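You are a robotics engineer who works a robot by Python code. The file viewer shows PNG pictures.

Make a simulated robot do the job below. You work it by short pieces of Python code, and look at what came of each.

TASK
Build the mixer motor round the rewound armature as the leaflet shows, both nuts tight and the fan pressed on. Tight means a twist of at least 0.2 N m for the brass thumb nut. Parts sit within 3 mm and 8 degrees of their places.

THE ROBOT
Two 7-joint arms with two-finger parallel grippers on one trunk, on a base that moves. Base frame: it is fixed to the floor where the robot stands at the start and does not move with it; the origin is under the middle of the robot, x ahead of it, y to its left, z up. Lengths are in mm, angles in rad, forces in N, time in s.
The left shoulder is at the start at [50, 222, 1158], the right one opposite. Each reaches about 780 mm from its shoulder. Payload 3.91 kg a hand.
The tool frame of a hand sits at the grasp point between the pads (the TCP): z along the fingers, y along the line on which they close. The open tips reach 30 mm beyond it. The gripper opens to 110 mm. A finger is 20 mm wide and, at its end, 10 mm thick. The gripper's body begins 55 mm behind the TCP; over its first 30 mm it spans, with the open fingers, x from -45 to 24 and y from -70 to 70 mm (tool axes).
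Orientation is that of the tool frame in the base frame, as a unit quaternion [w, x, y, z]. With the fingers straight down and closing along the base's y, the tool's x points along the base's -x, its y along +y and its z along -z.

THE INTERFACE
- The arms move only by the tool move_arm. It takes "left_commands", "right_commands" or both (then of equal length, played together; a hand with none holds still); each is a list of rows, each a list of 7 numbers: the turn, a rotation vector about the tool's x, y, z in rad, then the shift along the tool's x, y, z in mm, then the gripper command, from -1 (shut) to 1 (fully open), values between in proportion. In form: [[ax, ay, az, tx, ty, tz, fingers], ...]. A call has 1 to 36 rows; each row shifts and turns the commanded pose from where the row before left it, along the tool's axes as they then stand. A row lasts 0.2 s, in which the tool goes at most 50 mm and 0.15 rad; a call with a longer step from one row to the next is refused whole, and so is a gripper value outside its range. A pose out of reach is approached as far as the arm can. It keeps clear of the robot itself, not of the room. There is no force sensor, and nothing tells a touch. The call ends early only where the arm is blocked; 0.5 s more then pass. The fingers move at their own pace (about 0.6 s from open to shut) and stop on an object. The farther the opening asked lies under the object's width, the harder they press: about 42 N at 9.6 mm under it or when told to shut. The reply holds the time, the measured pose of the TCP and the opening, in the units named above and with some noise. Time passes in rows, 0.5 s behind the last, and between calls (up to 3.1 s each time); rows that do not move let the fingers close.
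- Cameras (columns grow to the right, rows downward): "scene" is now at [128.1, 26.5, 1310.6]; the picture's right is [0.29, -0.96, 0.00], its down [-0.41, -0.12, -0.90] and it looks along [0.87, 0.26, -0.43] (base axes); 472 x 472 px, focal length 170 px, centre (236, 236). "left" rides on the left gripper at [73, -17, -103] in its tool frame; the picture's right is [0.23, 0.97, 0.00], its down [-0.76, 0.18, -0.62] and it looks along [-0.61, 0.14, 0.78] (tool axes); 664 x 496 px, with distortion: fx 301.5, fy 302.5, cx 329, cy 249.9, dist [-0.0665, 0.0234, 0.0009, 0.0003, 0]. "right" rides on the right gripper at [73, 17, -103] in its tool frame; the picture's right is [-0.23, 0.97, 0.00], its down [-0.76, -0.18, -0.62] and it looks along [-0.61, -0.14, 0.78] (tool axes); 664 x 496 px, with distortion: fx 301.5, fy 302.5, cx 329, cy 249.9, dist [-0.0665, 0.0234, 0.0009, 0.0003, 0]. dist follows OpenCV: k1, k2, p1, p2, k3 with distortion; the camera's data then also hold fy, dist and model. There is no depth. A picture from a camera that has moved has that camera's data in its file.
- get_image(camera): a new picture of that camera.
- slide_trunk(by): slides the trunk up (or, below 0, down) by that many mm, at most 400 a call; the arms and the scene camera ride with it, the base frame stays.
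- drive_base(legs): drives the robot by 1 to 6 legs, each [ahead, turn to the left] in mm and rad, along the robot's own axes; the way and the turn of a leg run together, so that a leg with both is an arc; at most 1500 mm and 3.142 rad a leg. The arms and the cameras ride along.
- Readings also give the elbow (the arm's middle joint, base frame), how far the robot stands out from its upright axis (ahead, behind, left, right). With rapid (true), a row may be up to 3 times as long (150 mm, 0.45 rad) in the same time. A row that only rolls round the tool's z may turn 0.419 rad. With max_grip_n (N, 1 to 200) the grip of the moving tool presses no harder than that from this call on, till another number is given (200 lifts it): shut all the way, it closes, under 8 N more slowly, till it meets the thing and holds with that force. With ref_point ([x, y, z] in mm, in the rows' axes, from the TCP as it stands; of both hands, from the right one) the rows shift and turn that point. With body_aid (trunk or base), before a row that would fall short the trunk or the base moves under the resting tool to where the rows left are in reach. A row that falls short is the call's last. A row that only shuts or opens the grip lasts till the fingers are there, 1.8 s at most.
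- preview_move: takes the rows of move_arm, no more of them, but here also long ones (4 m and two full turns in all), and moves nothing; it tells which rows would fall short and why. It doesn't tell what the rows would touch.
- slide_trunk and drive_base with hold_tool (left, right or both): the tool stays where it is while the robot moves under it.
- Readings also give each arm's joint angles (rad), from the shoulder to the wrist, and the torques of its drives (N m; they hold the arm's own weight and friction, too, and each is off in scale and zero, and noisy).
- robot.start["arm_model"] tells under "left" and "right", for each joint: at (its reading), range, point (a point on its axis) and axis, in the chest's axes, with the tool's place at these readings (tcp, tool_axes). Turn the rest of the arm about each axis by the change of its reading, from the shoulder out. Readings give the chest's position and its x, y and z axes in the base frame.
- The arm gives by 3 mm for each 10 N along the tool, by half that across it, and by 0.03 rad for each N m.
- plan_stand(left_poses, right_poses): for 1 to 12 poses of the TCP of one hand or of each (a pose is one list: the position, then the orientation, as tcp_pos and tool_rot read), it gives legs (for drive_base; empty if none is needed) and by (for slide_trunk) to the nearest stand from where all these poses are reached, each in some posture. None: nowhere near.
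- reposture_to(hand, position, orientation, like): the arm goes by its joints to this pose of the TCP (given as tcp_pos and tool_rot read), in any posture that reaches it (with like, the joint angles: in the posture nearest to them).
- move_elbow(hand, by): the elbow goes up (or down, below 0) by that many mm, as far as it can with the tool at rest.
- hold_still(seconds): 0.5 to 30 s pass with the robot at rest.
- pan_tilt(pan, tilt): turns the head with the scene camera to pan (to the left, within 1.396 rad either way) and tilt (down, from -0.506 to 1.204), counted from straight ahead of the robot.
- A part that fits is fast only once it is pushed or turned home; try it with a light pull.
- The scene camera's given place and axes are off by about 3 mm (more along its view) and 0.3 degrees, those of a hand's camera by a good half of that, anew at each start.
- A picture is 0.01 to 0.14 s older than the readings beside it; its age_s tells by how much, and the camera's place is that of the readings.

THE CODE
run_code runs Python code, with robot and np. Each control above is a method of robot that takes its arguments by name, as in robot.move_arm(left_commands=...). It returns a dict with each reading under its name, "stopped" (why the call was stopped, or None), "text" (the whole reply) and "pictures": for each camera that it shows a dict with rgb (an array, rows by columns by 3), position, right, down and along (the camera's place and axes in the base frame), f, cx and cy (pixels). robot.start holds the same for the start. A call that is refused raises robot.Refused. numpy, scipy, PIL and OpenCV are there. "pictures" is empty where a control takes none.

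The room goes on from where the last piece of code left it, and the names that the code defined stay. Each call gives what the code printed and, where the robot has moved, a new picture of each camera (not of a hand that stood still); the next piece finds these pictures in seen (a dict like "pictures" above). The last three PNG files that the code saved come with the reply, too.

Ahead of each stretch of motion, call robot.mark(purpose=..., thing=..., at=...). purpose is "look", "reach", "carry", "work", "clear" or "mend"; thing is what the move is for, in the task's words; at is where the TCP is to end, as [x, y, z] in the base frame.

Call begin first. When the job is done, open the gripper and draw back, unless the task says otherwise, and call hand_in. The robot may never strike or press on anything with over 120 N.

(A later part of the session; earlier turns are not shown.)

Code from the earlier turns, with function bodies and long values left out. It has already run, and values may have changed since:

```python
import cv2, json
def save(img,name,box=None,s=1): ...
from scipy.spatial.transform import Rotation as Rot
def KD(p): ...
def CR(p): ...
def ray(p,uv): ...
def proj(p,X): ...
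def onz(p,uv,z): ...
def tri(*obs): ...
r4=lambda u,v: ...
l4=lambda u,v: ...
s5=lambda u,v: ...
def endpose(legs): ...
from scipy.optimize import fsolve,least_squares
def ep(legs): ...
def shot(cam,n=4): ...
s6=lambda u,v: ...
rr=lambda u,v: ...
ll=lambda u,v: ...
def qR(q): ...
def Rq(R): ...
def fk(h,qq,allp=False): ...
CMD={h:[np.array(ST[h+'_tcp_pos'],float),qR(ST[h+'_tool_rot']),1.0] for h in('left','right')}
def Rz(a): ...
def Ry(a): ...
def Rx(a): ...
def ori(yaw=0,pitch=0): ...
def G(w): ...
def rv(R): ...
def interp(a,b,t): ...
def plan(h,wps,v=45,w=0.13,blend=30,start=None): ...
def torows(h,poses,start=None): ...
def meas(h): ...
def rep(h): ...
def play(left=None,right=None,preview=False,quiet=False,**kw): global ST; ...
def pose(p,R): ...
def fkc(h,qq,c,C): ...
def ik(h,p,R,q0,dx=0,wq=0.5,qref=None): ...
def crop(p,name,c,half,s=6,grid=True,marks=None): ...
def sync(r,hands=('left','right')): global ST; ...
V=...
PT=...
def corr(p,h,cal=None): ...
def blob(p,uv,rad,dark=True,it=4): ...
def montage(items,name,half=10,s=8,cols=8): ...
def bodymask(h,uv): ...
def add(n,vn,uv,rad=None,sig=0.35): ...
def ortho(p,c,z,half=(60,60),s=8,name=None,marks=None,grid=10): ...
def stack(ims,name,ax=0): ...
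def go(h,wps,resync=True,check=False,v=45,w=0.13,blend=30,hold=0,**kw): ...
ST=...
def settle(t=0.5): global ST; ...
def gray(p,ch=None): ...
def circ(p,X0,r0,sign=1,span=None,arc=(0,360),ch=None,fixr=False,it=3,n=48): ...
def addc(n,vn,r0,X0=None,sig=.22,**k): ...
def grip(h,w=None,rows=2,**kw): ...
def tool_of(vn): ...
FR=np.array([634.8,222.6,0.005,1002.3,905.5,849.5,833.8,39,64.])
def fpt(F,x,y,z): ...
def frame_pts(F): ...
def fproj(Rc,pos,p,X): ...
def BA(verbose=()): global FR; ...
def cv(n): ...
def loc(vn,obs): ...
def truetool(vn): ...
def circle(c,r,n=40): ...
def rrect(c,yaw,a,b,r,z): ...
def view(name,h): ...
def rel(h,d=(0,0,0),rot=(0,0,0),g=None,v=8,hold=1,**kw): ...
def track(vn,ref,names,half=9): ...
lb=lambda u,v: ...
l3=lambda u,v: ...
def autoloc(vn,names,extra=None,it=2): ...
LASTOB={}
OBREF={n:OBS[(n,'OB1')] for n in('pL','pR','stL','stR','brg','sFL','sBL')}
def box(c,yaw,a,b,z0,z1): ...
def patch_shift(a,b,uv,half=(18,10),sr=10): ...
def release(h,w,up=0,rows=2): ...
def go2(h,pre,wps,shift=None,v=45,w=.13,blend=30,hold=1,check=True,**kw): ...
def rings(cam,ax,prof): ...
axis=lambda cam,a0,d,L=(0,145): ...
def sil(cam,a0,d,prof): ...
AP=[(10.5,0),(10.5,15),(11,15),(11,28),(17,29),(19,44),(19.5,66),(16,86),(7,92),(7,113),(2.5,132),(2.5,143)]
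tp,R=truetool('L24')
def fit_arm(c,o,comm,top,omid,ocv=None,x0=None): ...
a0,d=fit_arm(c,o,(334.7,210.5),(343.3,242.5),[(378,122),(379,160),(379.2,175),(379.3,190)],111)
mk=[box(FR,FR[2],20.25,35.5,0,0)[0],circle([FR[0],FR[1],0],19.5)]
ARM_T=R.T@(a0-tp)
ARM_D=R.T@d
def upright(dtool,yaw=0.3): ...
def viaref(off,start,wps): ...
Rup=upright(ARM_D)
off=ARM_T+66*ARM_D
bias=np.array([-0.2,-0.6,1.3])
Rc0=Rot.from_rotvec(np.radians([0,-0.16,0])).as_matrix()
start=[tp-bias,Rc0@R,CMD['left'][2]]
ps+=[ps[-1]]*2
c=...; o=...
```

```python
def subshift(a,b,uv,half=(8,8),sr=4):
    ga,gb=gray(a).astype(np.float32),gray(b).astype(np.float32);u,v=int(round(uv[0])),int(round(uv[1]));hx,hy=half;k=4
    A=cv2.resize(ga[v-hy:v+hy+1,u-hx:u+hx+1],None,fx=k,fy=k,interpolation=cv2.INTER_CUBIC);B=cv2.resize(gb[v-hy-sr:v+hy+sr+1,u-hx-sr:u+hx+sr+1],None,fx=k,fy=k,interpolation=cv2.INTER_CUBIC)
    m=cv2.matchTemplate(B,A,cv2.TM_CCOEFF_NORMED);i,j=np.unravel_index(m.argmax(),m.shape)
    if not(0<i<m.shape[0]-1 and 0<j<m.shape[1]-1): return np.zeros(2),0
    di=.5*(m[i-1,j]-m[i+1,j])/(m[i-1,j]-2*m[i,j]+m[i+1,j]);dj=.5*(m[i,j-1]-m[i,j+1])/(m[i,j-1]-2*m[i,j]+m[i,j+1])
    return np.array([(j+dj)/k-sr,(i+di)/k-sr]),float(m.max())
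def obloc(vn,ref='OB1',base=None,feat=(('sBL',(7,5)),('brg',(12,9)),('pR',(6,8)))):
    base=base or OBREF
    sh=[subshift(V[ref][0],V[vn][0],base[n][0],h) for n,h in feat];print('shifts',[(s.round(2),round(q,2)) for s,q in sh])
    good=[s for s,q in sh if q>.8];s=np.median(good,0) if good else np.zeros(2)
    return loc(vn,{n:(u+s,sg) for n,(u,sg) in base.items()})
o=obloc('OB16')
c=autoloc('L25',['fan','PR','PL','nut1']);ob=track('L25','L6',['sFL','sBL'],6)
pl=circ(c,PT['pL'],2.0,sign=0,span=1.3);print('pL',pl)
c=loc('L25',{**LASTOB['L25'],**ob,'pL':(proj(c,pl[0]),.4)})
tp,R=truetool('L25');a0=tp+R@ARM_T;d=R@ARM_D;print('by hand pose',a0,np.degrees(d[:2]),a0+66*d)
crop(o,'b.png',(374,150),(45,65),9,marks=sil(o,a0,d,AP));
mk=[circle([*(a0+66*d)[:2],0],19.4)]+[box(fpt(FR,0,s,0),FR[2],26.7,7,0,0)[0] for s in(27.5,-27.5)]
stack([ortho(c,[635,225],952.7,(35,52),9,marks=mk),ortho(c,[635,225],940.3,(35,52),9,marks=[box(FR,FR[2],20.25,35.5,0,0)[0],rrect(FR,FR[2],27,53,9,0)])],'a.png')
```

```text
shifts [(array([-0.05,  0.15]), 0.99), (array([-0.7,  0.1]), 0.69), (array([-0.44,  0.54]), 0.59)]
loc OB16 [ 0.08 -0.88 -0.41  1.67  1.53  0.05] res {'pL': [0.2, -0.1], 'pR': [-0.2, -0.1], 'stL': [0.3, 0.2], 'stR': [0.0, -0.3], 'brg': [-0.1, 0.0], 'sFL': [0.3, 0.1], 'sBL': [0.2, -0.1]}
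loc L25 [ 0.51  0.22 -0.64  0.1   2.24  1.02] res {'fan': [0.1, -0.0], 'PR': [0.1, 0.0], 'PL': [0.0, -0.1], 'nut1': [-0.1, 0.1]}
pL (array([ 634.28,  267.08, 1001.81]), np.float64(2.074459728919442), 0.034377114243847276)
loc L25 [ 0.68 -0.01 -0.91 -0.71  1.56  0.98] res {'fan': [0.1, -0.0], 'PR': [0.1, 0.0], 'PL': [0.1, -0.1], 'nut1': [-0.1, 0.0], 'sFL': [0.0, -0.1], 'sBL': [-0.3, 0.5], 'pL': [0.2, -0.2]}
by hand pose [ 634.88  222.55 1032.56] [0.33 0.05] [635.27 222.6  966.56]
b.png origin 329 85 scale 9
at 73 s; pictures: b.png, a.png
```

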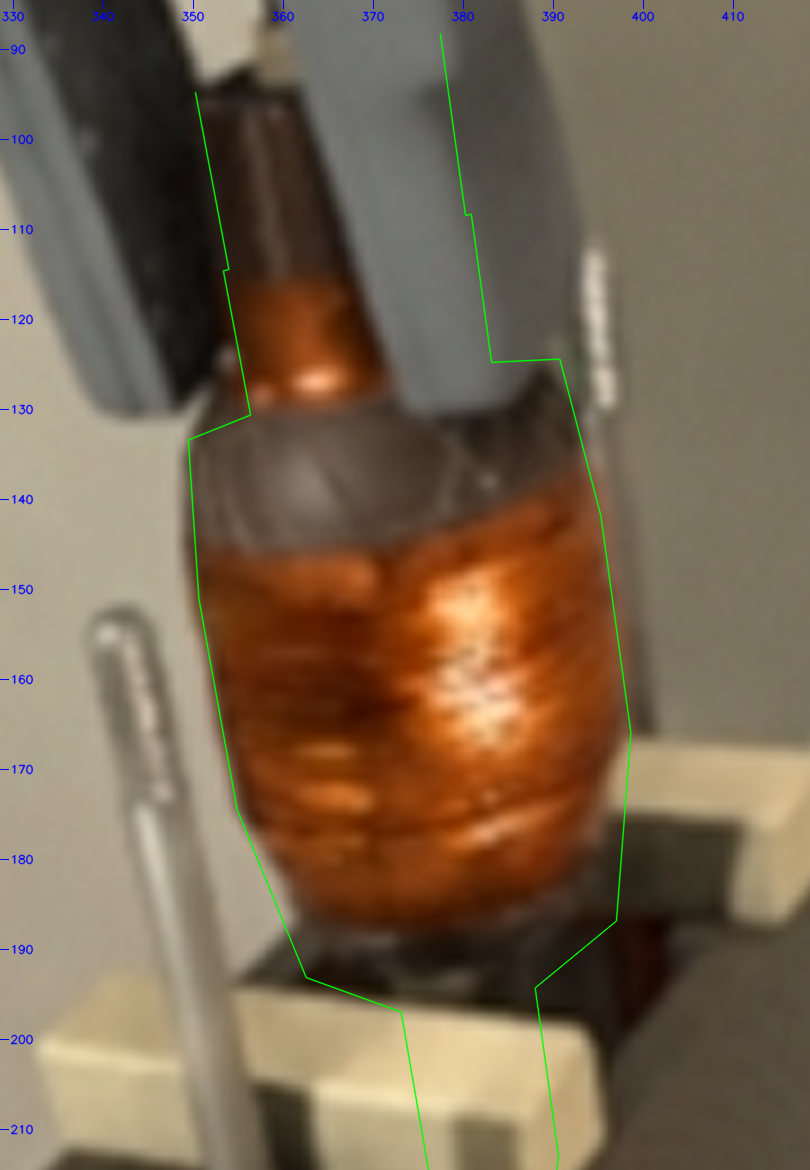

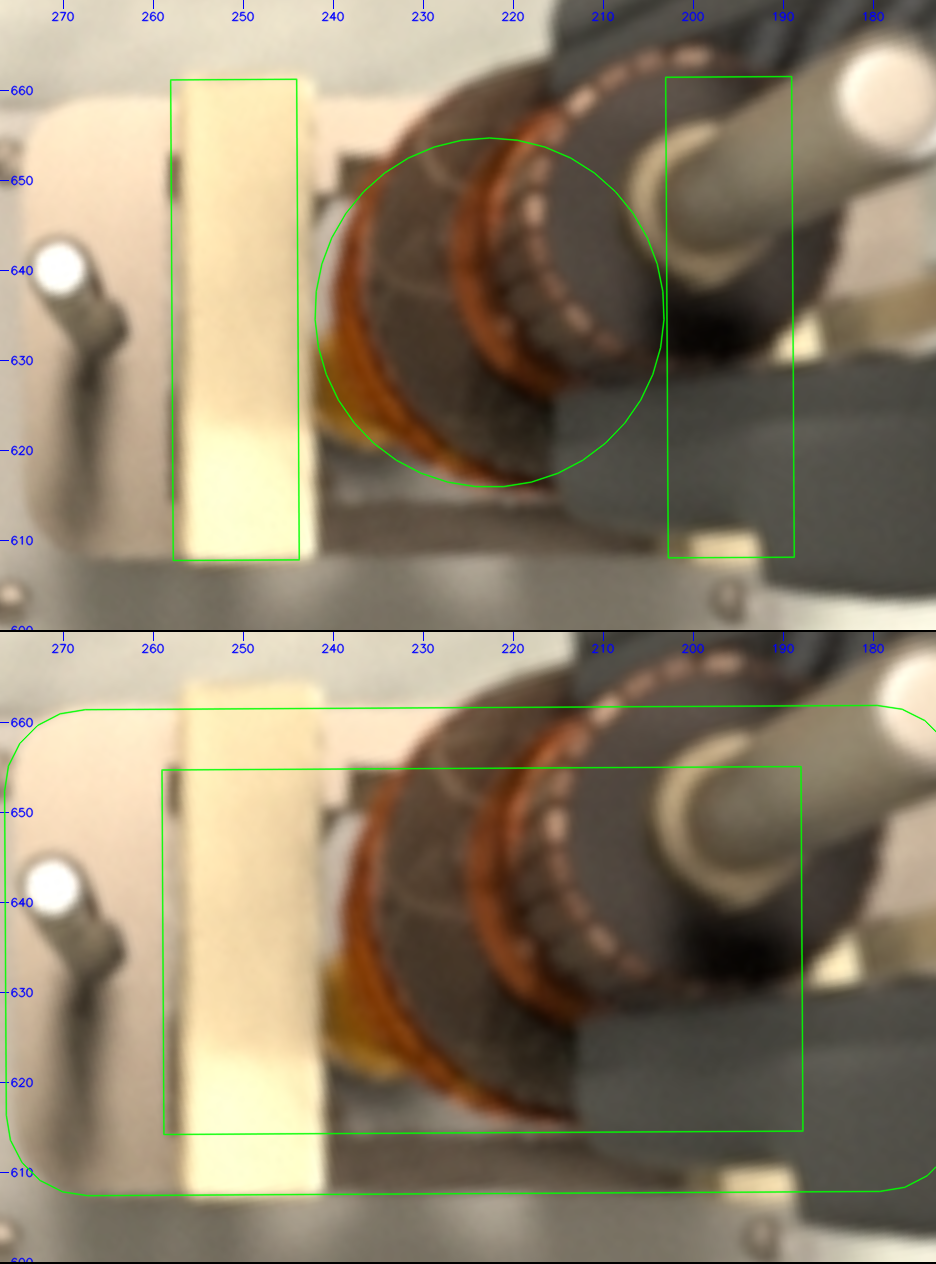

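```python
def load(h):
    t=ST[h+'_joint torques'];return t[0]+t[2]
def guarded(h,total,step=5,thr=2.2,lat=(0,0),v=2.6,base=None):
    "lower by 'total' mm in steps; stop when the drives unload (contact)"
    done=0;b=load(h) if base is None else base;z0=meas(h)[0][2];hist=[b]
    while done<total-1e-6:
        s=min(step,total-done);done+=s
        n=max(1,int(np.ceil(s/v-1e-6)));p0,R0,g=CMD[h];dd=np.array([lat[0]*s/total,lat[1]*s/total,-s])
        play(**{h:[[p0+dd*(i+1)/n,R0,g] for i in range(n)]},quiet=True)
        L=load(h);p=meas(h)[0];lag=p[2]-z0+done;ref=np.median(hist[-3:])
        print('down',round(done,1),'tcp',p,'lag',round(lag,1),'load',round(L,2),'tq',ST[h+'_joint torques'])
        if ref-L>thr or lag>3.5 or ST['stopped']: print('contact');return False
        hist.append(L)
    return True
robot.mark(purpose="carry",thing="armature",at=[634.5,212,981])
st=list(CMD['left']);X=st[0]+st[1]@off
play(left=viaref(off,st,[(X+[-0.2,-0.6,-2],Ry(np.radians(0.25))@st[1],1)]))
ok=guarded('left',32,step=5.4)
c=view('L26','left');o=view('OB17','right')
crop(o,'b.png',(380,195),(50,95),6);
```

```text
left tcp [ 635.3  211.8 1036.6] err [ 0.38 -0.04  1.53] rot err deg [-0.08  0.18  0.47] w 21.5 q [ 1.82  0.12 -1.58  1.9   1.88 -1.75  0.24] tq [ 9.99  1.77  6.26 -1.4   0.01 -0.3  -0.14] elbow [678.4, 449.3, 1230.4]
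down 5.4 tcp [ 634.3  211.2 1029.9] lag -1.3 load 15.8 tq [9.85, 1.22, 5.95, -1.11, -0.11, -0.26, -0.03]
down 10.8 tcp [ 636.6  211.4 1024.8] lag -1.0 load 16.66 tq [10.32, 1.64, 6.34, -0.93, -0.05, -0.32, -0.08]
down 16.2 tcp [ 636.8  211.5 1019.3] lag -1.1 load 16.51 tq [10.25, 1.39, 6.26, -1.21, -0.07, -0.29, -0.08]
down 21.6 tcp [ 636.4  210.7 1013.9] lag -1.1 load 15.95 tq [9.95, 1.04, 6.0, -0.94, -0.12, -0.34, -0.05]
down 27.0 tcp [ 634.7  210.5 1008.9] lag -0.7 load 16.56 tq [10.17, 1.05, 6.39, -0.94, -0.09, -0.3, -0.06]
down 32.0 tcp [ 635.2  210.3 1003.7] lag -0.9 load 17.23 tq [10.64, 1.85, 6.59, -0.62, -0.16, -0.22, -0.06]
b.png origin 330 100 scale 6
at 79 s; pictures: scene, left, b.png
```

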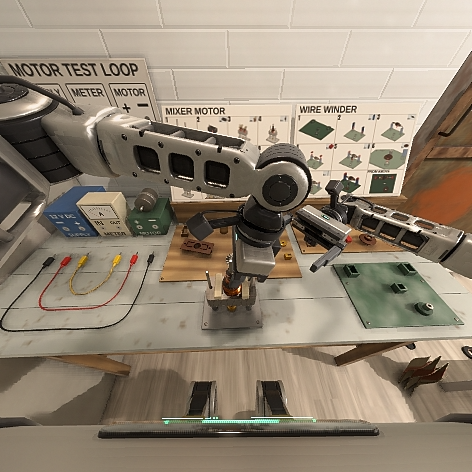

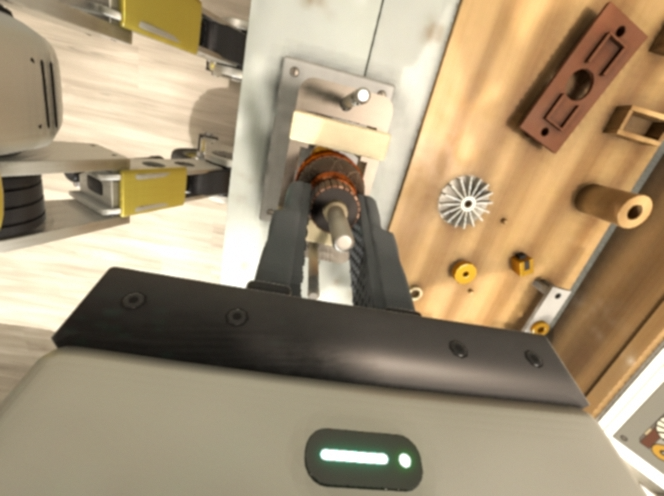

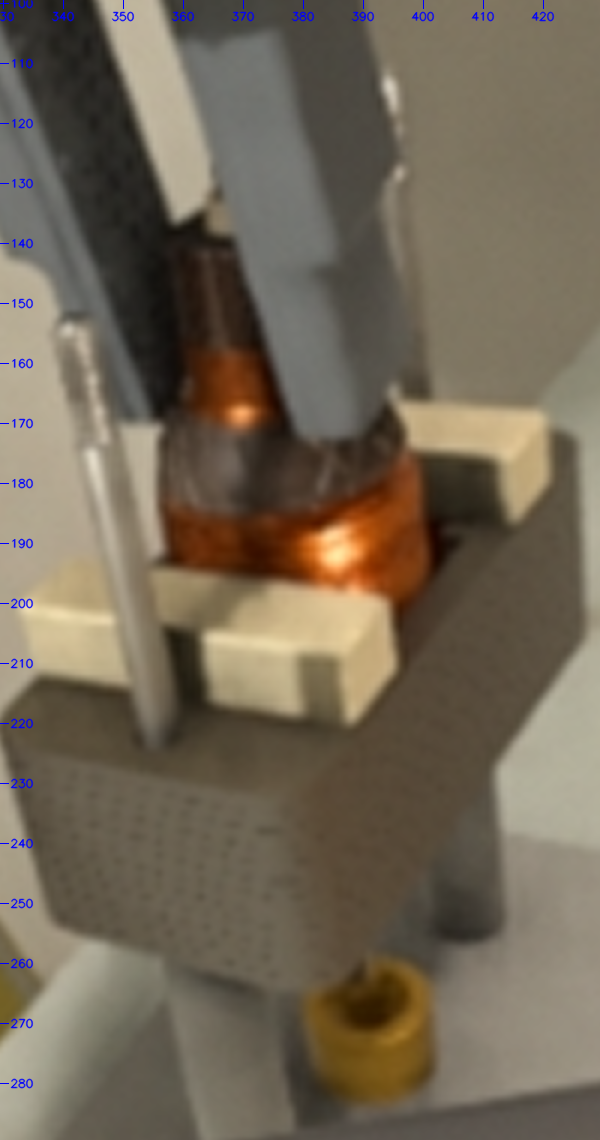

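```python
o=obloc('OB17',feat=(('sBL',(7,5)),))
c=autoloc('L26',['fan','PR','PL','nut1']);pl=circ(c,PT['pL'],2.0,sign=0,span=1.3)
c=loc('L26',{**LASTOB['L26'],**track('L26','L6',['sFL'],6),'pL':(proj(c,pl[0]),.4)})
tp,R=truetool('L26');a0=tp+R@ARM_T;d=R@ARM_D;print('by hand pose',a0,np.degrees(d[:2]),a0+143*d)
ob=dict(o);ob['rgb']=np.clip((o['rgb']/255.)**.6*255,0,255).astype(np.uint8)
crop(ob,'b.png',(390,266),(22,20),20,marks=[axis(o,np.array([FR[0],FR[1],970]),np.array([0,0,-1.]),(100,123)),proj(o,circle(PT['brg'],11)),proj(o,a0+143*d)]);
```

```text
shifts [(array([-0.06, -0.07]), 0.99)]
loc OB17 [ 0.12 -0.96 -0.46  1.55  1.52  0.19] res {'pL': [0.2, -0.0], 'pR': [-0.2, -0.1], 'stL': [0.3, 0.2], 'stR': [0.0, -0.3], 'brg': [-0.1, 0.1], 'sFL': [0.3, 0.2], 'sBL': [0.1, -0.1]}
loc L26 [ 0.28  0.58 -0.26 -0.4   0.96  1.56] res {'fan': [0.0, 0.2], 'PR': [0.1, -0.0], 'PL': [0.0, -0.0], 'nut1': [-0.1, -0.1]}
loc L26 [ 0.67  0.4  -0.44 -0.66 -0.21  1.82] res {'fan': [-0.0, 0.3], 'PR': [0.0, 0.0], 'PL': [0.0, -0.1], 'nut1': [-0.1, -0.0], 'sFL': [0.0, -0.0], 'pL': [0.1, -0.0]}
by hand pose [635.45 221.16 997.98] [-0.21  0.07] [634.94 221.34 854.98]
b.png origin 368 246 scale 20
at 79 s; pictures: b.png
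```

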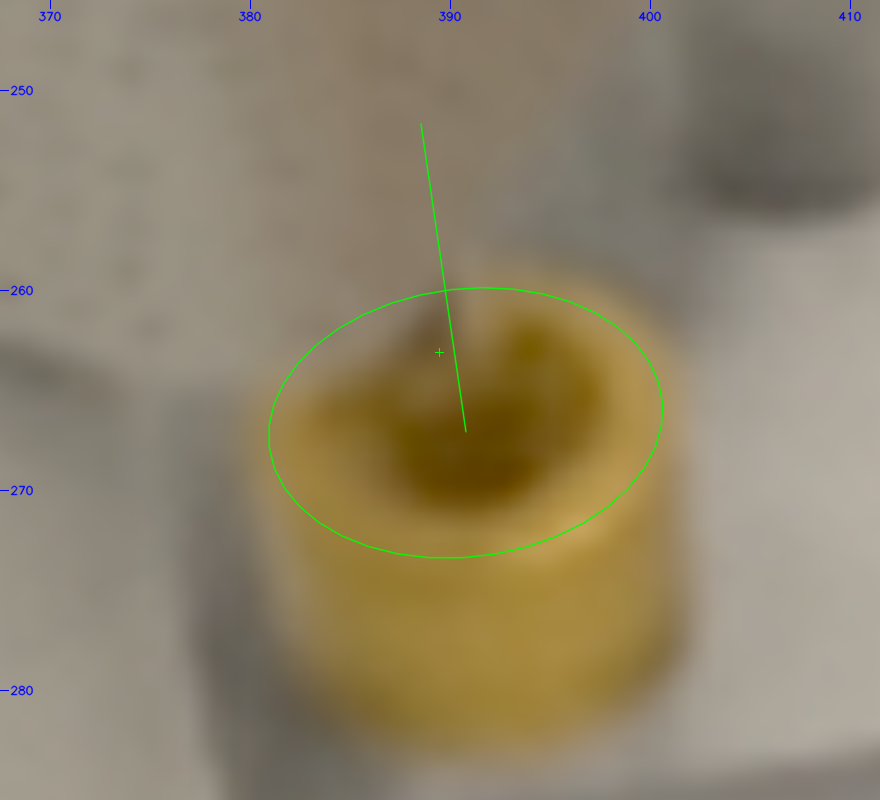

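```python
rel('left',(-0.6,1.8,-6),v=3,hold=0)
ok=guarded('left',24,step=4.8)
c=view('L27','left');o=view('OB18','right')
crop(o,'b.png',(380,215),(50,75),7);
```

```text
left tcp [634.  211.4 998.4] err [-0.32 -2.24  1.33] rot err deg [-0.08  0.18  0.47] w 21.5 q [ 1.77  0.11 -1.66  1.92  1.8  -1.69  0.25] tq [10.27  1.44  6.51 -0.46 -0.01 -0.29  0.01] elbow [684.2, 445.6, 1217.4]
down 4.8 tcp [634.5 212.8 993.9] lag 0.3 load 16.43 tq [10.11, 1.0, 6.32, -0.63, -0.07, -0.35, -0.11]
down 9.6 tcp [632.4 212.6 989.7] lag 0.9 load 16.86 tq [10.53, 1.21, 6.33, -0.29, 0.06, -0.18, -0.13]
down 14.4 tcp [635.2 212.1 983.7] lag -0.3 load 16.09 tq [9.92, 1.39, 6.17, -0.68, -0.02, -0.27, -0.15]
down 19.2 tcp [635.3 211.8 979.8] lag 0.6 load 16.62 tq [10.06, 0.72, 6.56, -0.38, -0.1, -0.3, -0.08]
down 24.0 tcp [634.8 211.3 979.7] lag 5.3 load 9.92 tq [6.96, 0.13, 2.96, -0.29, -0.39, 0.39, -0.11]
contact
b.png origin 330 140 scale 7
at 84 s; pictures: scene, right, left, b.png
```

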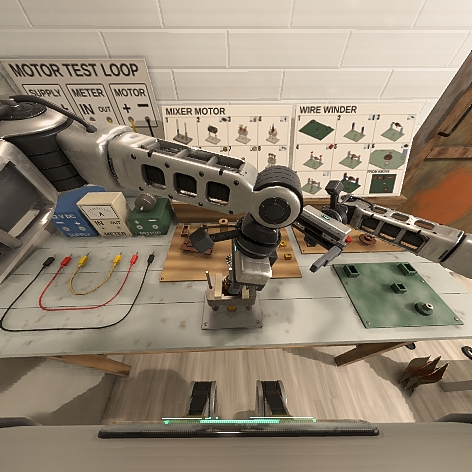

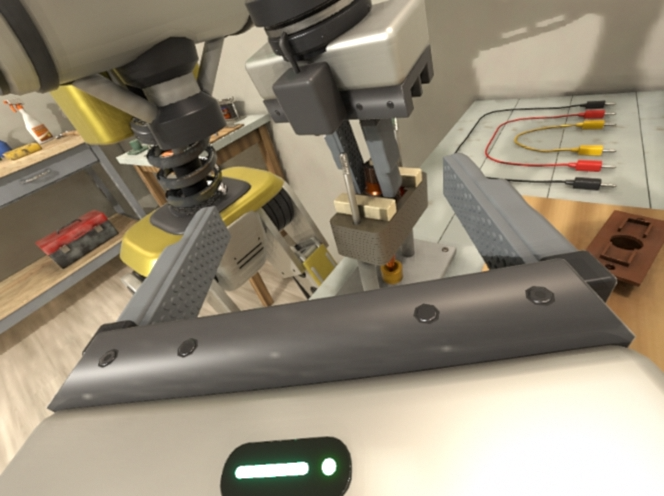

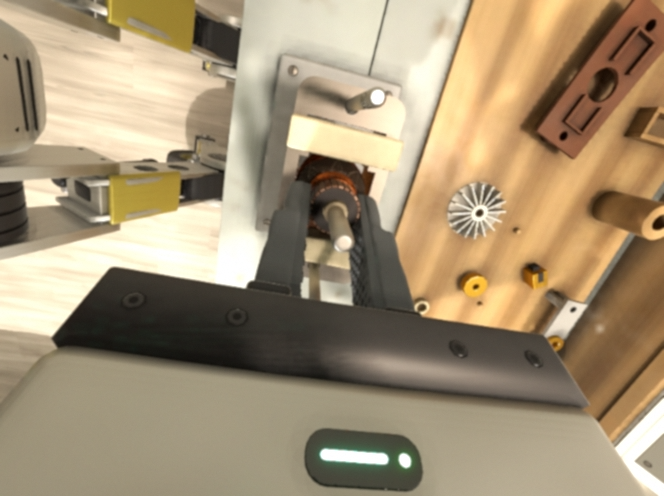

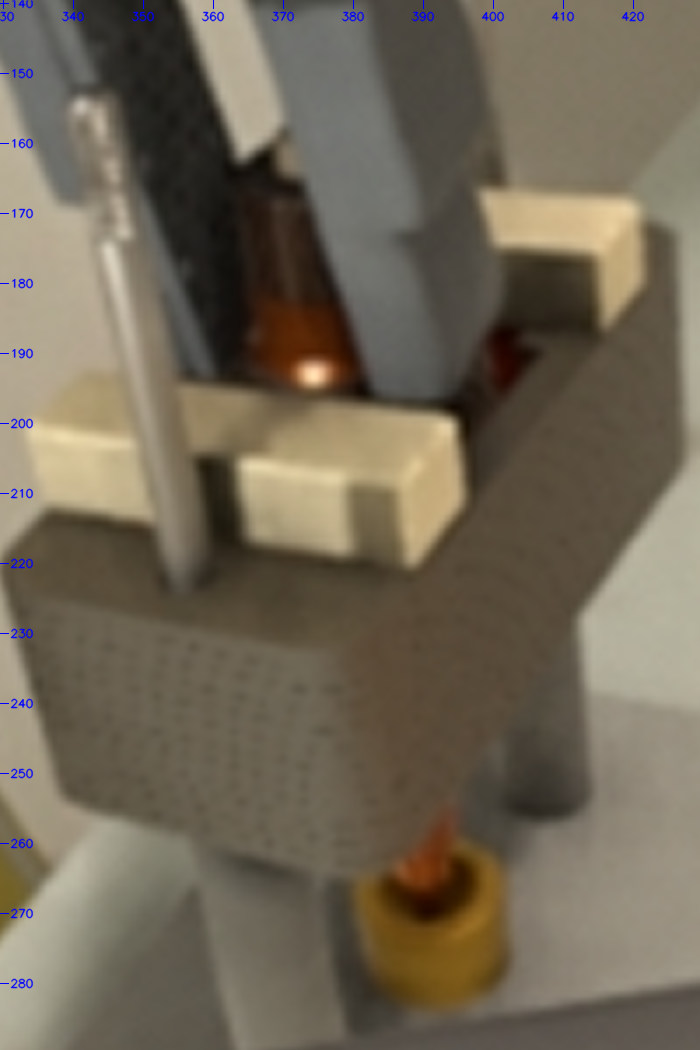

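```python
robot.mark(purpose="clear",thing="armature",at=[635,212,1060])
play(left=release('left',36,4.5,1),quiet=True)
pc=(PT['PL']+PT['PR'])/2;dv=PT['PL']-PT['PR'];pyaw=np.degrees(np.arctan2(-dv[0],dv[1]));print(pc,pyaw)
robot.mark(purpose="reach",thing="brush plate",at=[pc[0],pc[1],870])
p,Rm=meas('left')
go('left',[dict(p=[634.8,214,1066],b=14,v=30),dict(p=[740,290,1066],R=ori(-97),g=G(62),b=60),dict(p=[pc[0],pc[1],970],R=ori(-90+pyaw),b=30),dict(p=[pc[0],pc[1],900],v=25)],check=True,hold=1)
c=view('L28','left');o=view('OB19','right')
c=autoloc('L28',['fan','PR','PL'])
ortho(c,pc,pc[2],(45,70),8,'a.png',marks=[PT['PL'],PT['PR'],rrect(pc,np.radians(pyaw),23,55,.1,0)]);
crop(o,'b.png',(380,195),(55,85),6);print(truetool('L28')[0])
```

```text
[837.09 337.34 848.35] -15.170954664574737
left tcp [837.8 337.1 897.9] err [ 0.71 -0.24 -2.1 ] rot err deg [-0.28  0.36  0.06] w 61.7 q [ 1.49  0.51 -1.69  1.45  1.52 -1.4  -0.86] tq [12.19  0.97  5.98  0.03 -0.25  0.16 -0.15] elbow [663.9, 561.4, 1135.9]
loc L28 [ 0.52  0.7   0.25 -0.93  1.53 -0.66] res {'fan': [0.4, -0.0], 'PR': [-0.0, 0.2], 'PL': [-0.0, 0.0]}
b.png origin 325 110 scale 6
[838.49 336.27 898.21]
at 88 s; pictures: scene, right, left, a.png, b.png
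```

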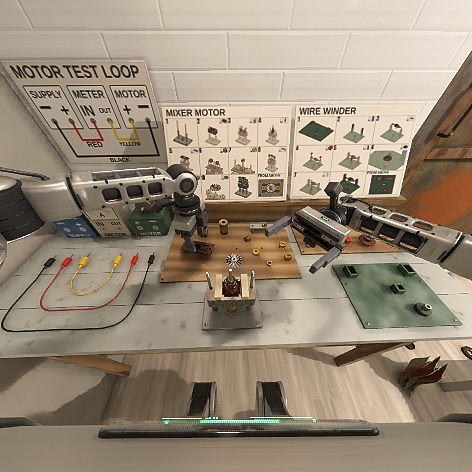

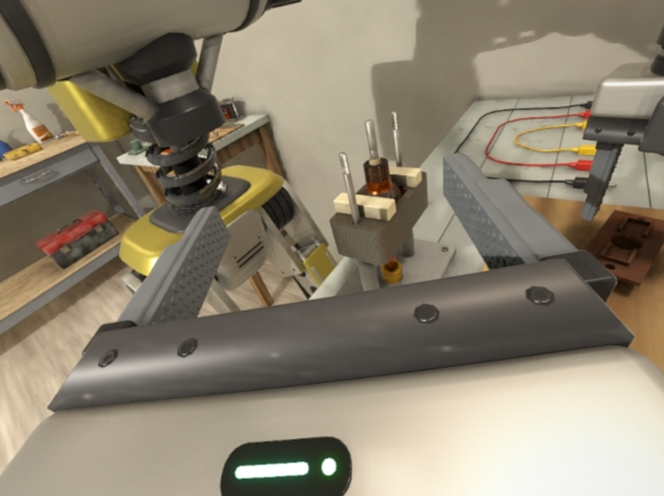

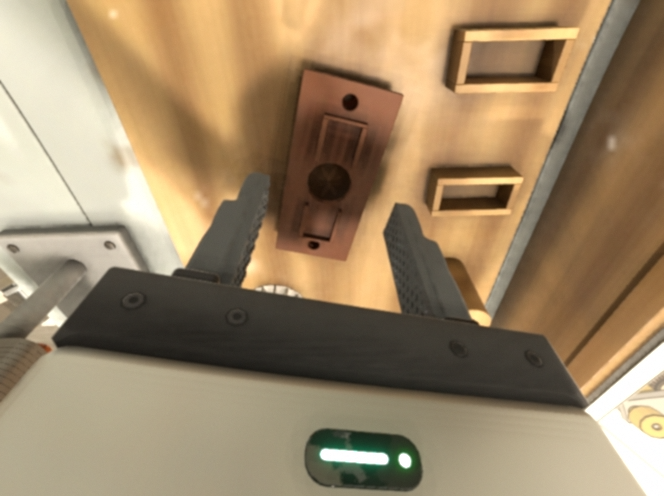

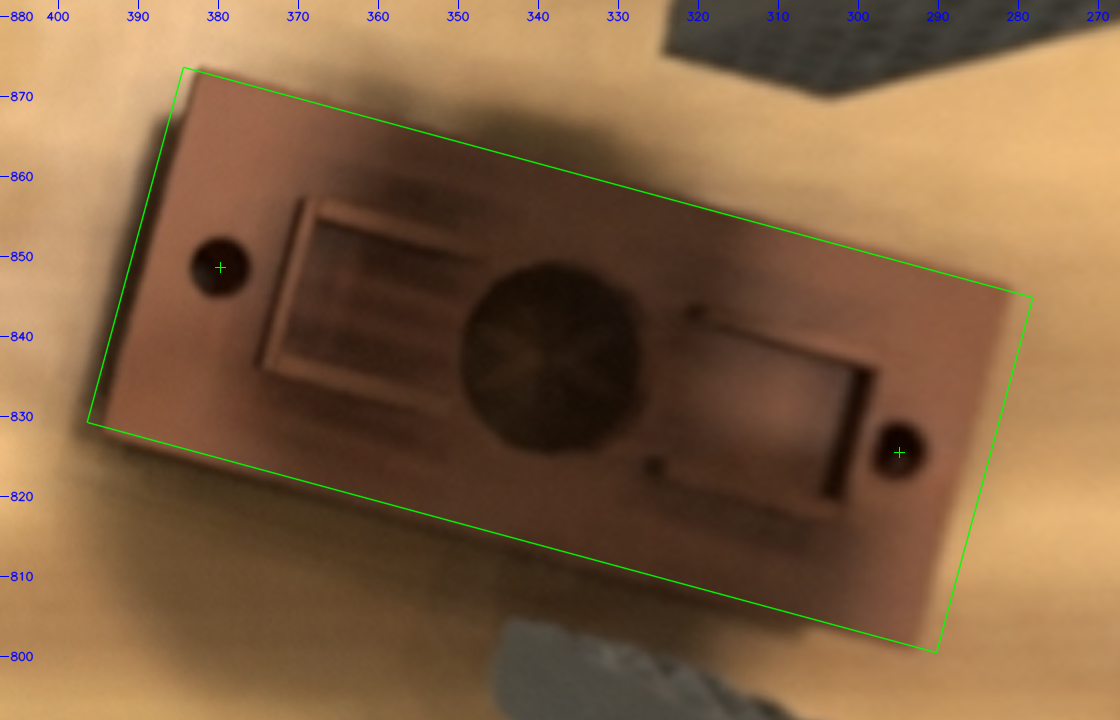

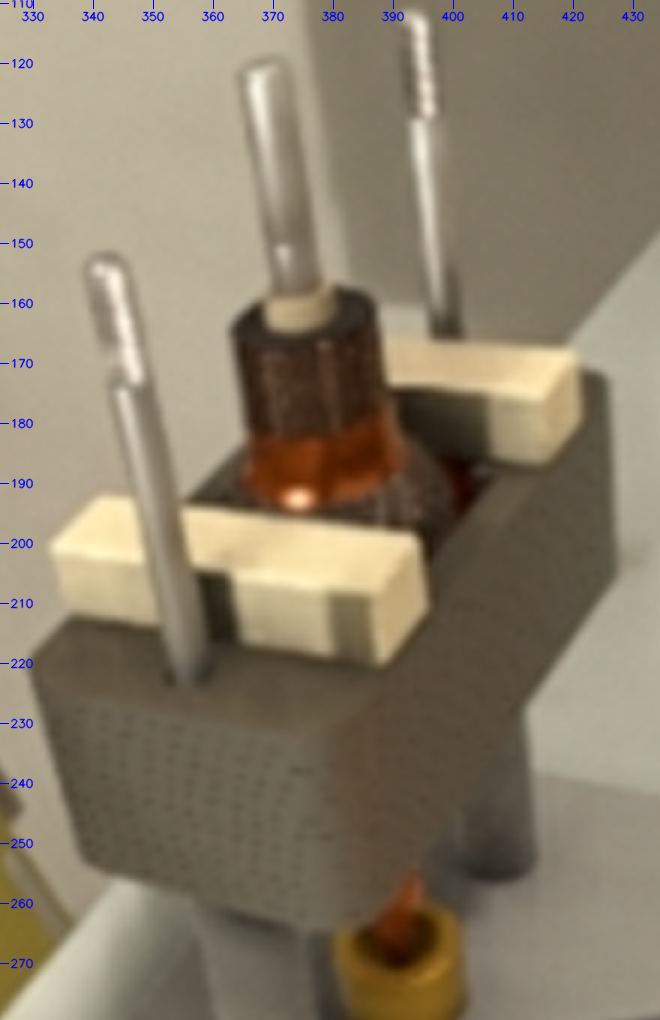

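```python
tp,R=truetool('L28');Rg=ori(-90+pyaw)
rel('left',np.array([pc[0],pc[1],870.3])-tp,-np.degrees(rv(R@Rg.T)),v=12,hold=0,g=G(56),quiet=True)
grip('left',rows=2)
c=view('L29','left')
ob=track('L29','L28',['sFL','sBL','tFL'],6);print(ob.keys())
def inhand_holes(vn,guess,r=3.4):
    "two holes 88 mm apart, level in the tool: returns them in tool axes"
    c=cv(vn);tp,R=truetool(vn);z=np.mean([g[2] for g in guess])
    H=[circ(c,onz(c,blob(c,proj(c,g),11),z),r)[0] for g in guess]
    k=88/np.linalg.norm(H[0]-H[1]);H2=[c['position']+(x-c['position'])*k for x in H];print('holes',H,'scale',k,H2)
    return [R.T@(x-tp) for x in H2]
HT=inhand_holes('L29',[PT['PL'],PT['PR']]);print(HT);R29=truetool('L29')[1]
```

```text
left tcp [836.2 337.7 869.4] err [ 0.5  -0.71 -2.69] rot err deg [-0.22  0.11 -0.12] w 46.8 q [ 1.44  0.5  -1.71  1.44  1.48 -1.36 -0.86] tq [12.41  0.53  5.5   0.6  -0.19  0.11 -0.06] elbow [662.3, 560.0, 1124.8]
lost sFL 0.22
dict_keys(['sBL', 'tFL'])
holes [array([847.03, 379.86, 848.35]), array([824.48, 299.04, 848.35])] scale 1.0487931180975258 [array([847.45, 378.18, 842.23]), array([823.8 , 293.41, 842.23])]
[array([41.95,  0.03, 27.26]), array([-46.05,  -0.27,  27.06])]
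at 90 s; pictures: scene, left
```

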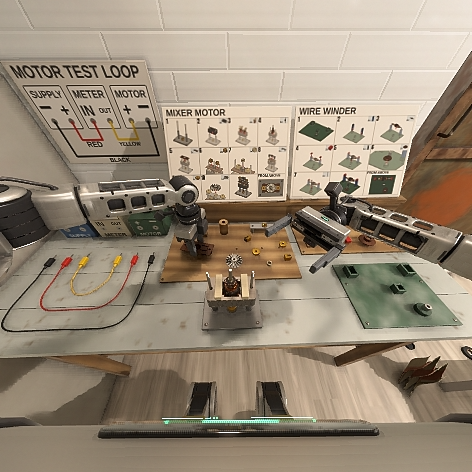

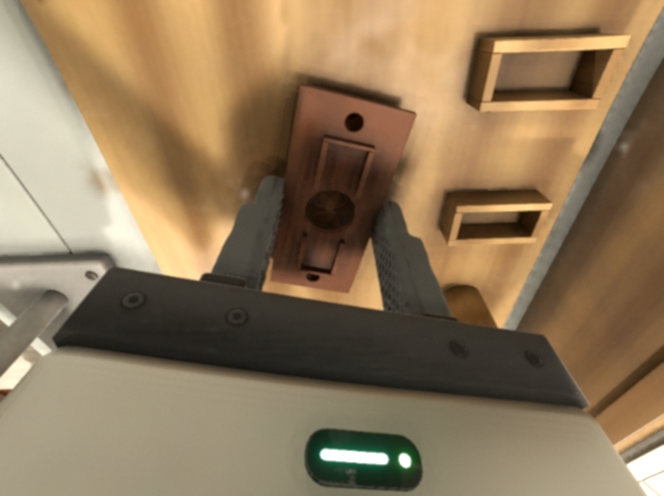

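```python
def inhand_holes(vn,px,z,r=3.4):
    c=cv(vn);tp,R=truetool(vn)
    Hs=[circ(c,onz(c,u,z),r,span=1.2) for u in px];H=[h[0] for h in Hs]
    k=88/np.linalg.norm(H[0]-H[1]);H2=[c['position']+(x-c['position'])*k for x in H];print('holes',Hs,'scale',k,[proj(c,x) for x in H])
    return [R.T@(x-tp) for x in H2]
HT=inhand_holes('L29',[(354,122),(312.7,277.5)],848.35);print(HT)
if abs(HT[0][2]-21.5)<2.5:
    mid=(HT[0]+HT[1])/2;Rt=ori(-89.7);tgt=np.array([FR[0],FR[1],0])-Rt@mid;print(tgt)
    robot.mark(purpose="carry",thing="brush plate",at=[tgt[0],tgt[1],981])
    p=meas('left')[0]
    go('left',[dict(p=p+[0,0,45],v=25,b=20),dict(p=[770,300,1066],R=ori(-96),b=60),dict(p=[tgt[0],tgt[1],1070],R=Rt,b=12),dict(p=[tgt[0],tgt[1],1050],v=12)],check=True,hold=2)
    c=view('L30','left');o=view('OB20','right');crop(o,'b.png',(365,140),(70,70),8);
```

```text
holes [(array([847.03, 379.86, 848.35]), np.float64(3.705034212461913), 0.04980727806004702), (array([824.08, 295.86, 848.35]), np.float64(3.3000272298925717), 0.41981122584910074)] scale 1.0104967019473536 [array([353.77, 122.14]), array([312.29, 277.02])]
[array([43.15, -0.63, 22.46]), array([-44.85,  -0.45,  22.26])]
[635.14 224.25  22.36]
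left tcp [ 633.9  224.8 1052.7] err [-1.24  0.55  2.7 ] rot err deg [ 0.49  0.16 -0.22] w 46.8 q [ 1.83  0.33 -1.52  2.06  1.85 -1.58  0.2 ] tq [ 9.22  1.27  5.52 -0.91 -0.15  0.13 -0.05] elbow [671.7, 509.3, 1237.3]
b.png origin 295 70 scale 8
at 93 s; pictures: scene, left, b.png
```

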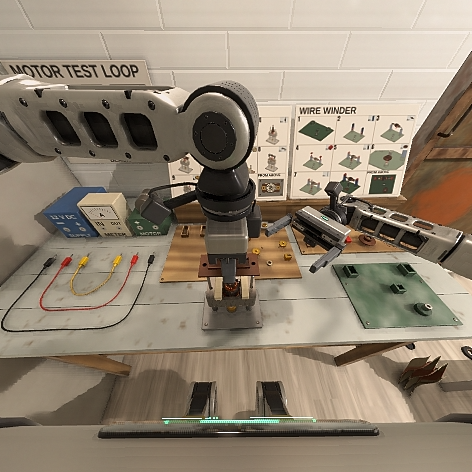

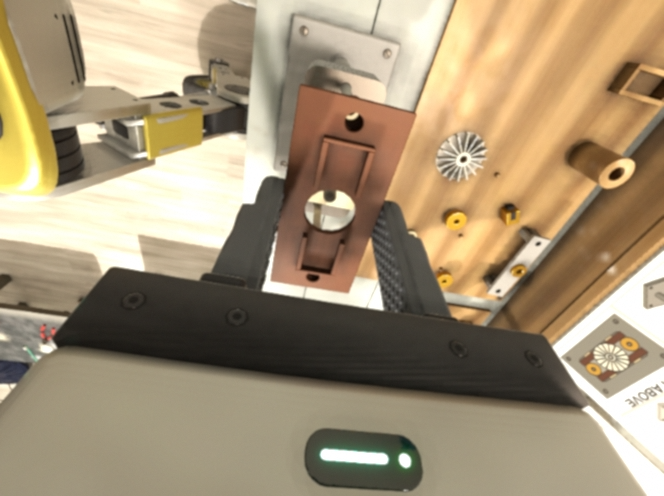

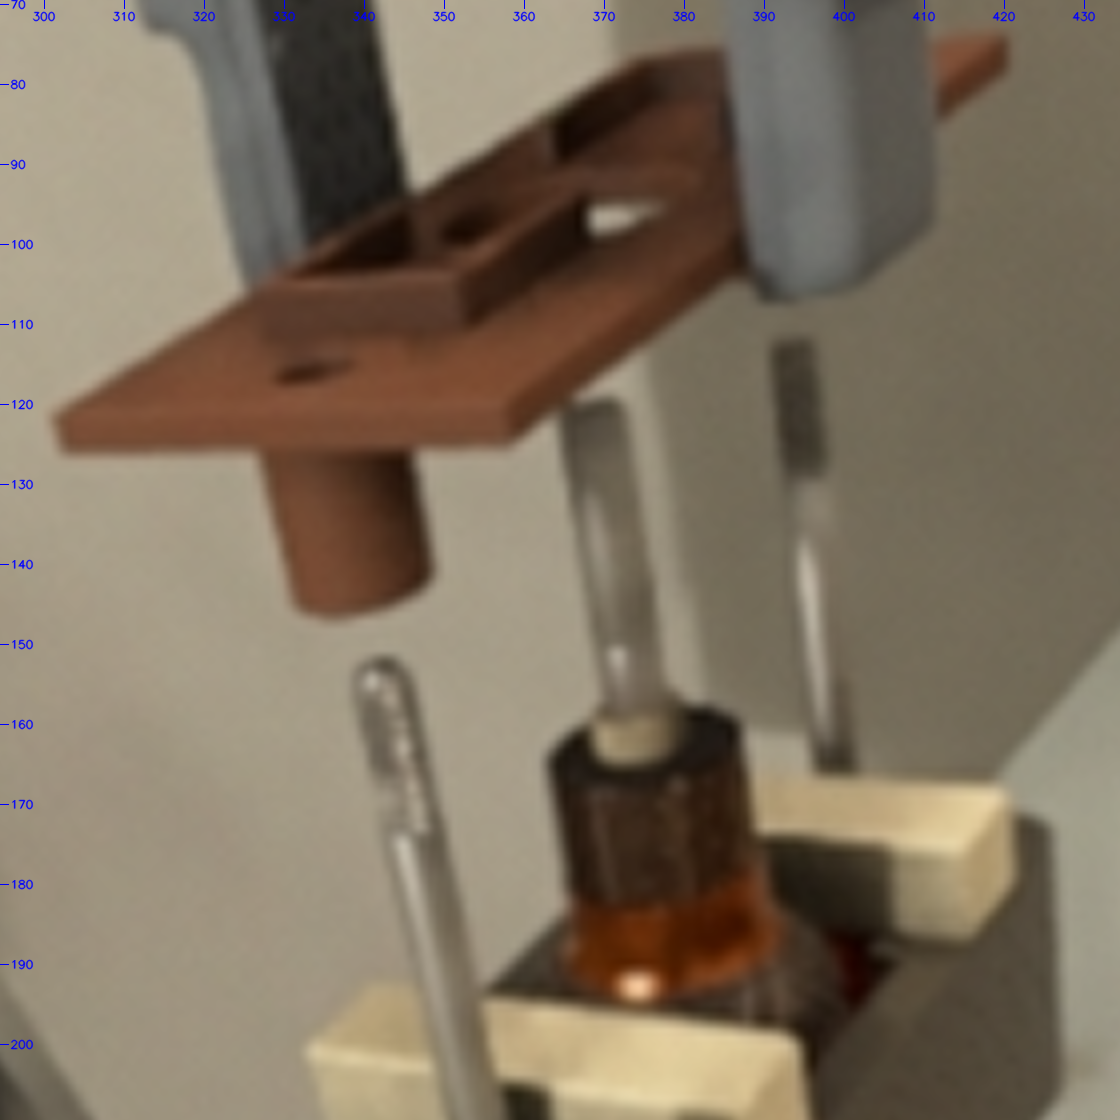

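```python
c=autoloc('L30',['fan','brL','brR','nut1']);c=loc('L30',{**LASTOB['L30'],**track('L30','L6',['sFL','sBL'],6)})
o=obloc('OB20',feat=(('sBL',(7,5)),));tp,R=truetool('L30')
def fit_pose(obs,p0,R0,rs=1.0):
    "obs: (cam, local point, uv)"
    def f(x):
        Rr=Rot.from_rotvec(x[3:]).as_matrix()@R0
        return np.r_[np.concatenate([(proj(cam,x[:3]+Rr@np.array(X,float))-uv)/.35 for cam,X,uv in obs]),x[3:]/np.radians(rs)]
    s=least_squares(f,np.r_[p0,0,0,0],loss='soft_l1',f_scale=2);print('res',(s.fun[:-3]*.35).round(1));return s.x[:3],Rot.from_rotvec(s.x[3:]).as_matrix()@R0
mid=(HT[0]+HT[1])/2;p0=tp+R@mid;Rp0=R@R29.T@Rz(np.radians(pyaw));print('by hand',p0,np.degrees(rv(Rp0)))
obs=[(c,(0,44,0),(353.8,122.1)),(c,(0,-44,0),(312.5,277.3)),(o,(0,-44,0),(333.7,115.7)),(o,(-23.4,-53,0),(301,121.3)),(o,(23.4,-53,0),(357.5,119.8)),(o,(23.4,53,0),(420.3,73.8)),(o,(0,-44,-19.2),(339.9,142.5))]
pp,Rp=fit_pose(obs,p0,Rp0,.5);print('fit',pp,np.degrees(rv(Rp)),'legs',[pp+Rp@[0,s,-19.2] for s in(44,-44)],'posts',PT['pL'],PT['pR'])
W=lambda X:pp+np.array(X)@Rp.T
crop(c,'a.png',(340,190),(85,115),5,marks=[proj(c,W(box([0,0],0,23.4,53,0,0)[0])),proj(c,W(circle([0,0,0],12)))]+[proj(c,W(circle([0,s,0],3.5))) for s in(44,-44)]+[proj(c,[FR[0],FR[1],1009.5])])
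crop(o,'b.png',(365,140),(70,70),8,marks=[proj(o,W(box([0,0],0,23.4,53,0,0)[0])),proj(o,W(circle([0,-44,-19.2],6.3))),proj(o,PT['pR']),axis(o,np.array([FR[0],FR[1],1009.5]),np.array([0,0,-1.]),(0,50))]);
```

```text
loc L30 [ 0.38  0.09 -0.01  0.2   0.87  0.19] res {'fan': [0.1, 0.1], 'brL': [0.0, -0.1], 'brR': [-0.1, -0.1], 'nut1': [-0.1, -0.0]}
loc L30 [ 0.72 -0.12  0.37  0.29  0.63  1.23] res {'fan': [-0.0, 0.1], 'brL': [0.1, -0.1], 'brR': [-0.0, -0.0], 'nut1': [-0.2, 0.0], 'sFL': [0.2, -0.0], 'sBL': [0.1, 0.0]}
shifts [(array([0.21, 0.1 ]), 0.99)]
loc OB20 [ 0.1  -0.95 -0.44  1.66  1.23  0.26] res {'pL': [0.2, -0.1], 'pR': [-0.1, -0.1], 'stL': [0.3, 0.2], 'stR': [-0.0, -0.3], 'brg': [-0.2, 0.1], 'sFL': [0.2, 0.1], 'sBL': [0.1, -0.1]}
by hand [ 634.12  224.21 1029.95] [0.32 0.29 0.4 ]
res [ 0.1  0.1  0.6 -0.4  0.5 -0.  -0.3  0.1 -0.8 -0.2 -0.3 -0.  -0.   0. ]
fit [ 634.44  223.99 1029.27] [0.06 0.66 0.49] legs [array([ 633.85,  268.01, 1010.12]), array([ 634.59,  180.01, 1010.02])] posts [ 634.37  267.39 1001.81] [ 634.84  179.39 1001.81]
a.png origin 255 75 scale 5
b.png origin 295 70 scale 8
at 93 s; pictures: a.png, b.png
```

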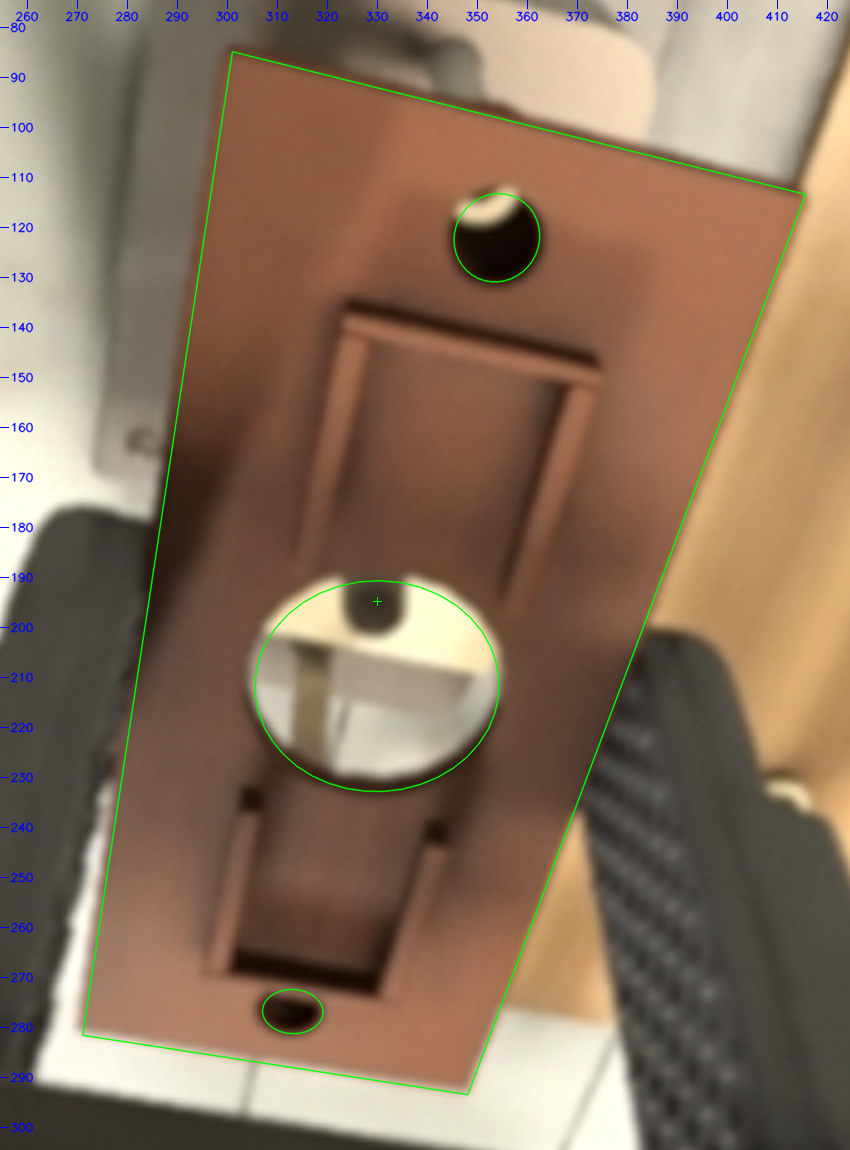

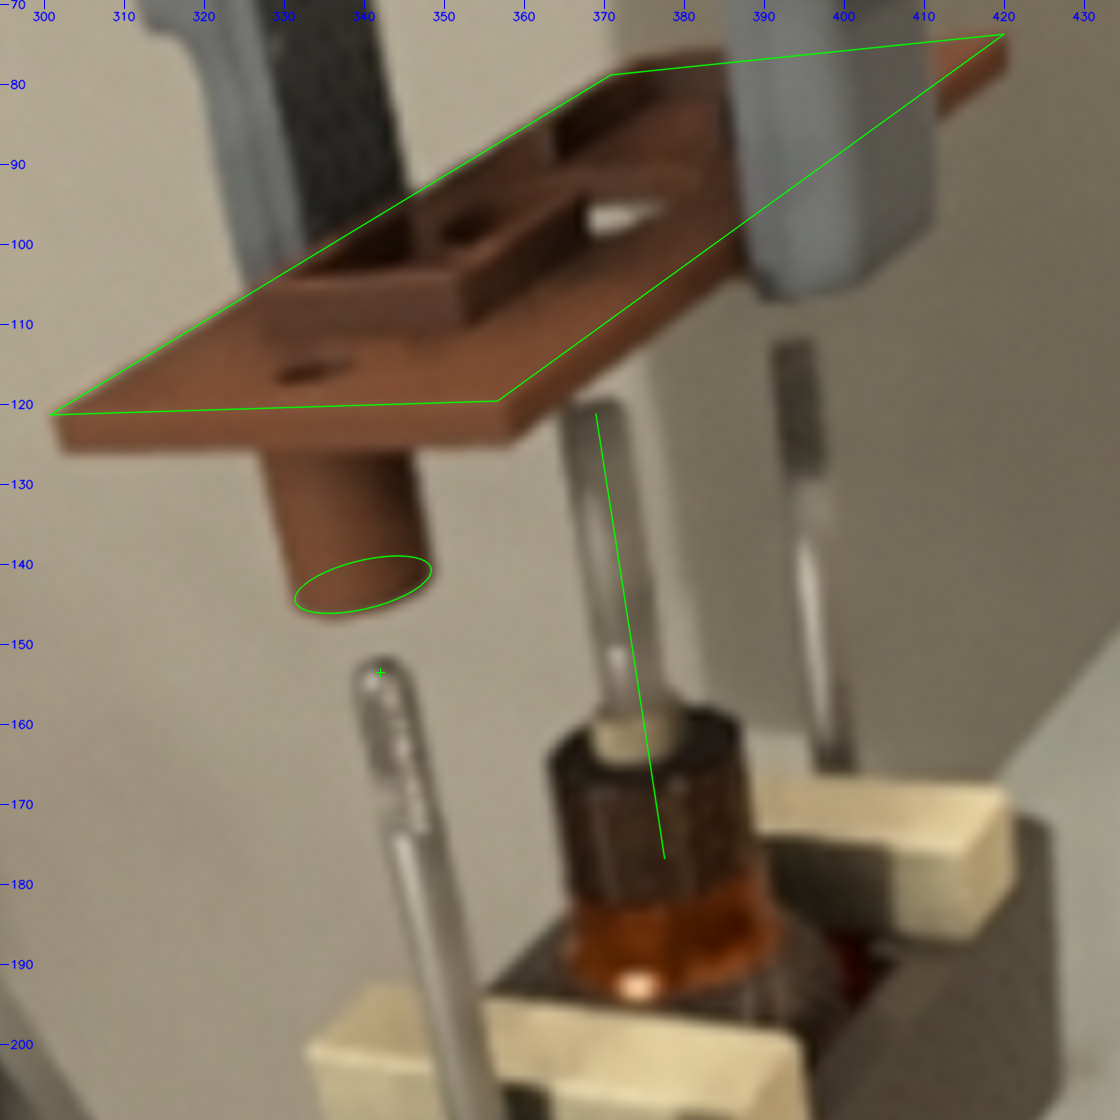

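```python
rel('left',(0.15,-0.7,-6),(0,-0.35,-0.15),v=4,hold=0)
ok=guarded('left',8,step=4,v=2)
if ok:
    rel('left',(0,0,-35),v=10,hold=0)
    ok=guarded('left',25,step=5,v=2.5)
c=view('L31','left');o=view('OB21','right');o=obloc('OB21',feat=(('sBL',(7,5)),))
crop(o,'b.png',(380,180),(65,70),8,marks=[proj(o,box(FR,FR[2],23.4,53,959.5,959.5)[0])]);
```

```text
left tcp [ 633.7  224.7 1045.1] err [-1.59  1.15  1.1 ] rot err deg [ 0.49  0.03 -0.07] w 46.8 q [ 1.82  0.32 -1.53  2.07  1.83 -1.57  0.21] tq [ 9.6   1.02  5.36 -0.77 -0.25  0.19 -0.03] elbow [673.3, 510.4, 1231.1]
down 4 tcp [ 634.8  224.9 1041.4] lag 0.3 load 14.04 tq [9.12, 0.73, 4.92, -0.89, -0.19, 0.16, -0.06]
down 8 tcp [ 634.9  224.2 1036.5] lag -0.6 load 14.57 tq [9.26, 0.3, 5.31, -1.12, -0.23, 0.11, -0.02]
left tcp [ 633.1  224.2 1000.7] err [-2.19  0.65 -0.3 ] rot err deg [ 0.49 -0.14  0.01] w 46.8 q [ 1.74  0.32 -1.61  2.1   1.71 -1.51  0.23] tq [ 8.74  0.89  5.21 -0.7  -0.26  0.21 -0.09] elbow [676.9, 508.7, 1205.7]
down 5 tcp [634.6 224.2 996.4] lag 0.7 load 14.43 tq [8.95, 0.83, 5.48, -0.74, -0.19, 0.16, -0.07]
down 10 tcp [634.3 224.1 992.7] lag 2.0 load 14.42 tq [9.28, -0.03, 5.14, -0.02, -0.25, 0.17, -0.07]
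down 15 tcp [633.6 223.6 986.6] lag 0.9 load 14.57 tq [9.25, 0.22, 5.32, -0.2, -0.26, 0.17, -0.02]
down 20 tcp [633.9 224.9 982.2] lag 1.5 load 13.64 tq [8.37, 0.92, 5.27, 0.17, -0.31, 0.21, -0.05]
down 25 tcp [633.8 225.  982. ] lag 6.3 load 8.28 tq [5.99, -0.62, 2.29, -0.41, -0.39, 0.34, -0.08]
contact
shifts [(array([0.32, 0.28]), 0.99)]
loc OB21 [-0.4  -0.14 -0.19  0.32  0.01  0.05] res {'pL': [0.2, -0.1], 'pR': [-0.2, 0.0], 'stL': [0.2, 0.2], 'stR': [-0.0, -0.2], 'brg': [-0.2, 0.1], 'sFL': [0.2, 0.1], 'sBL': [0.1, -0.1]}
b.png origin 315 110 scale 8
at 100 s; pictures: scene, right, left, b.png
```

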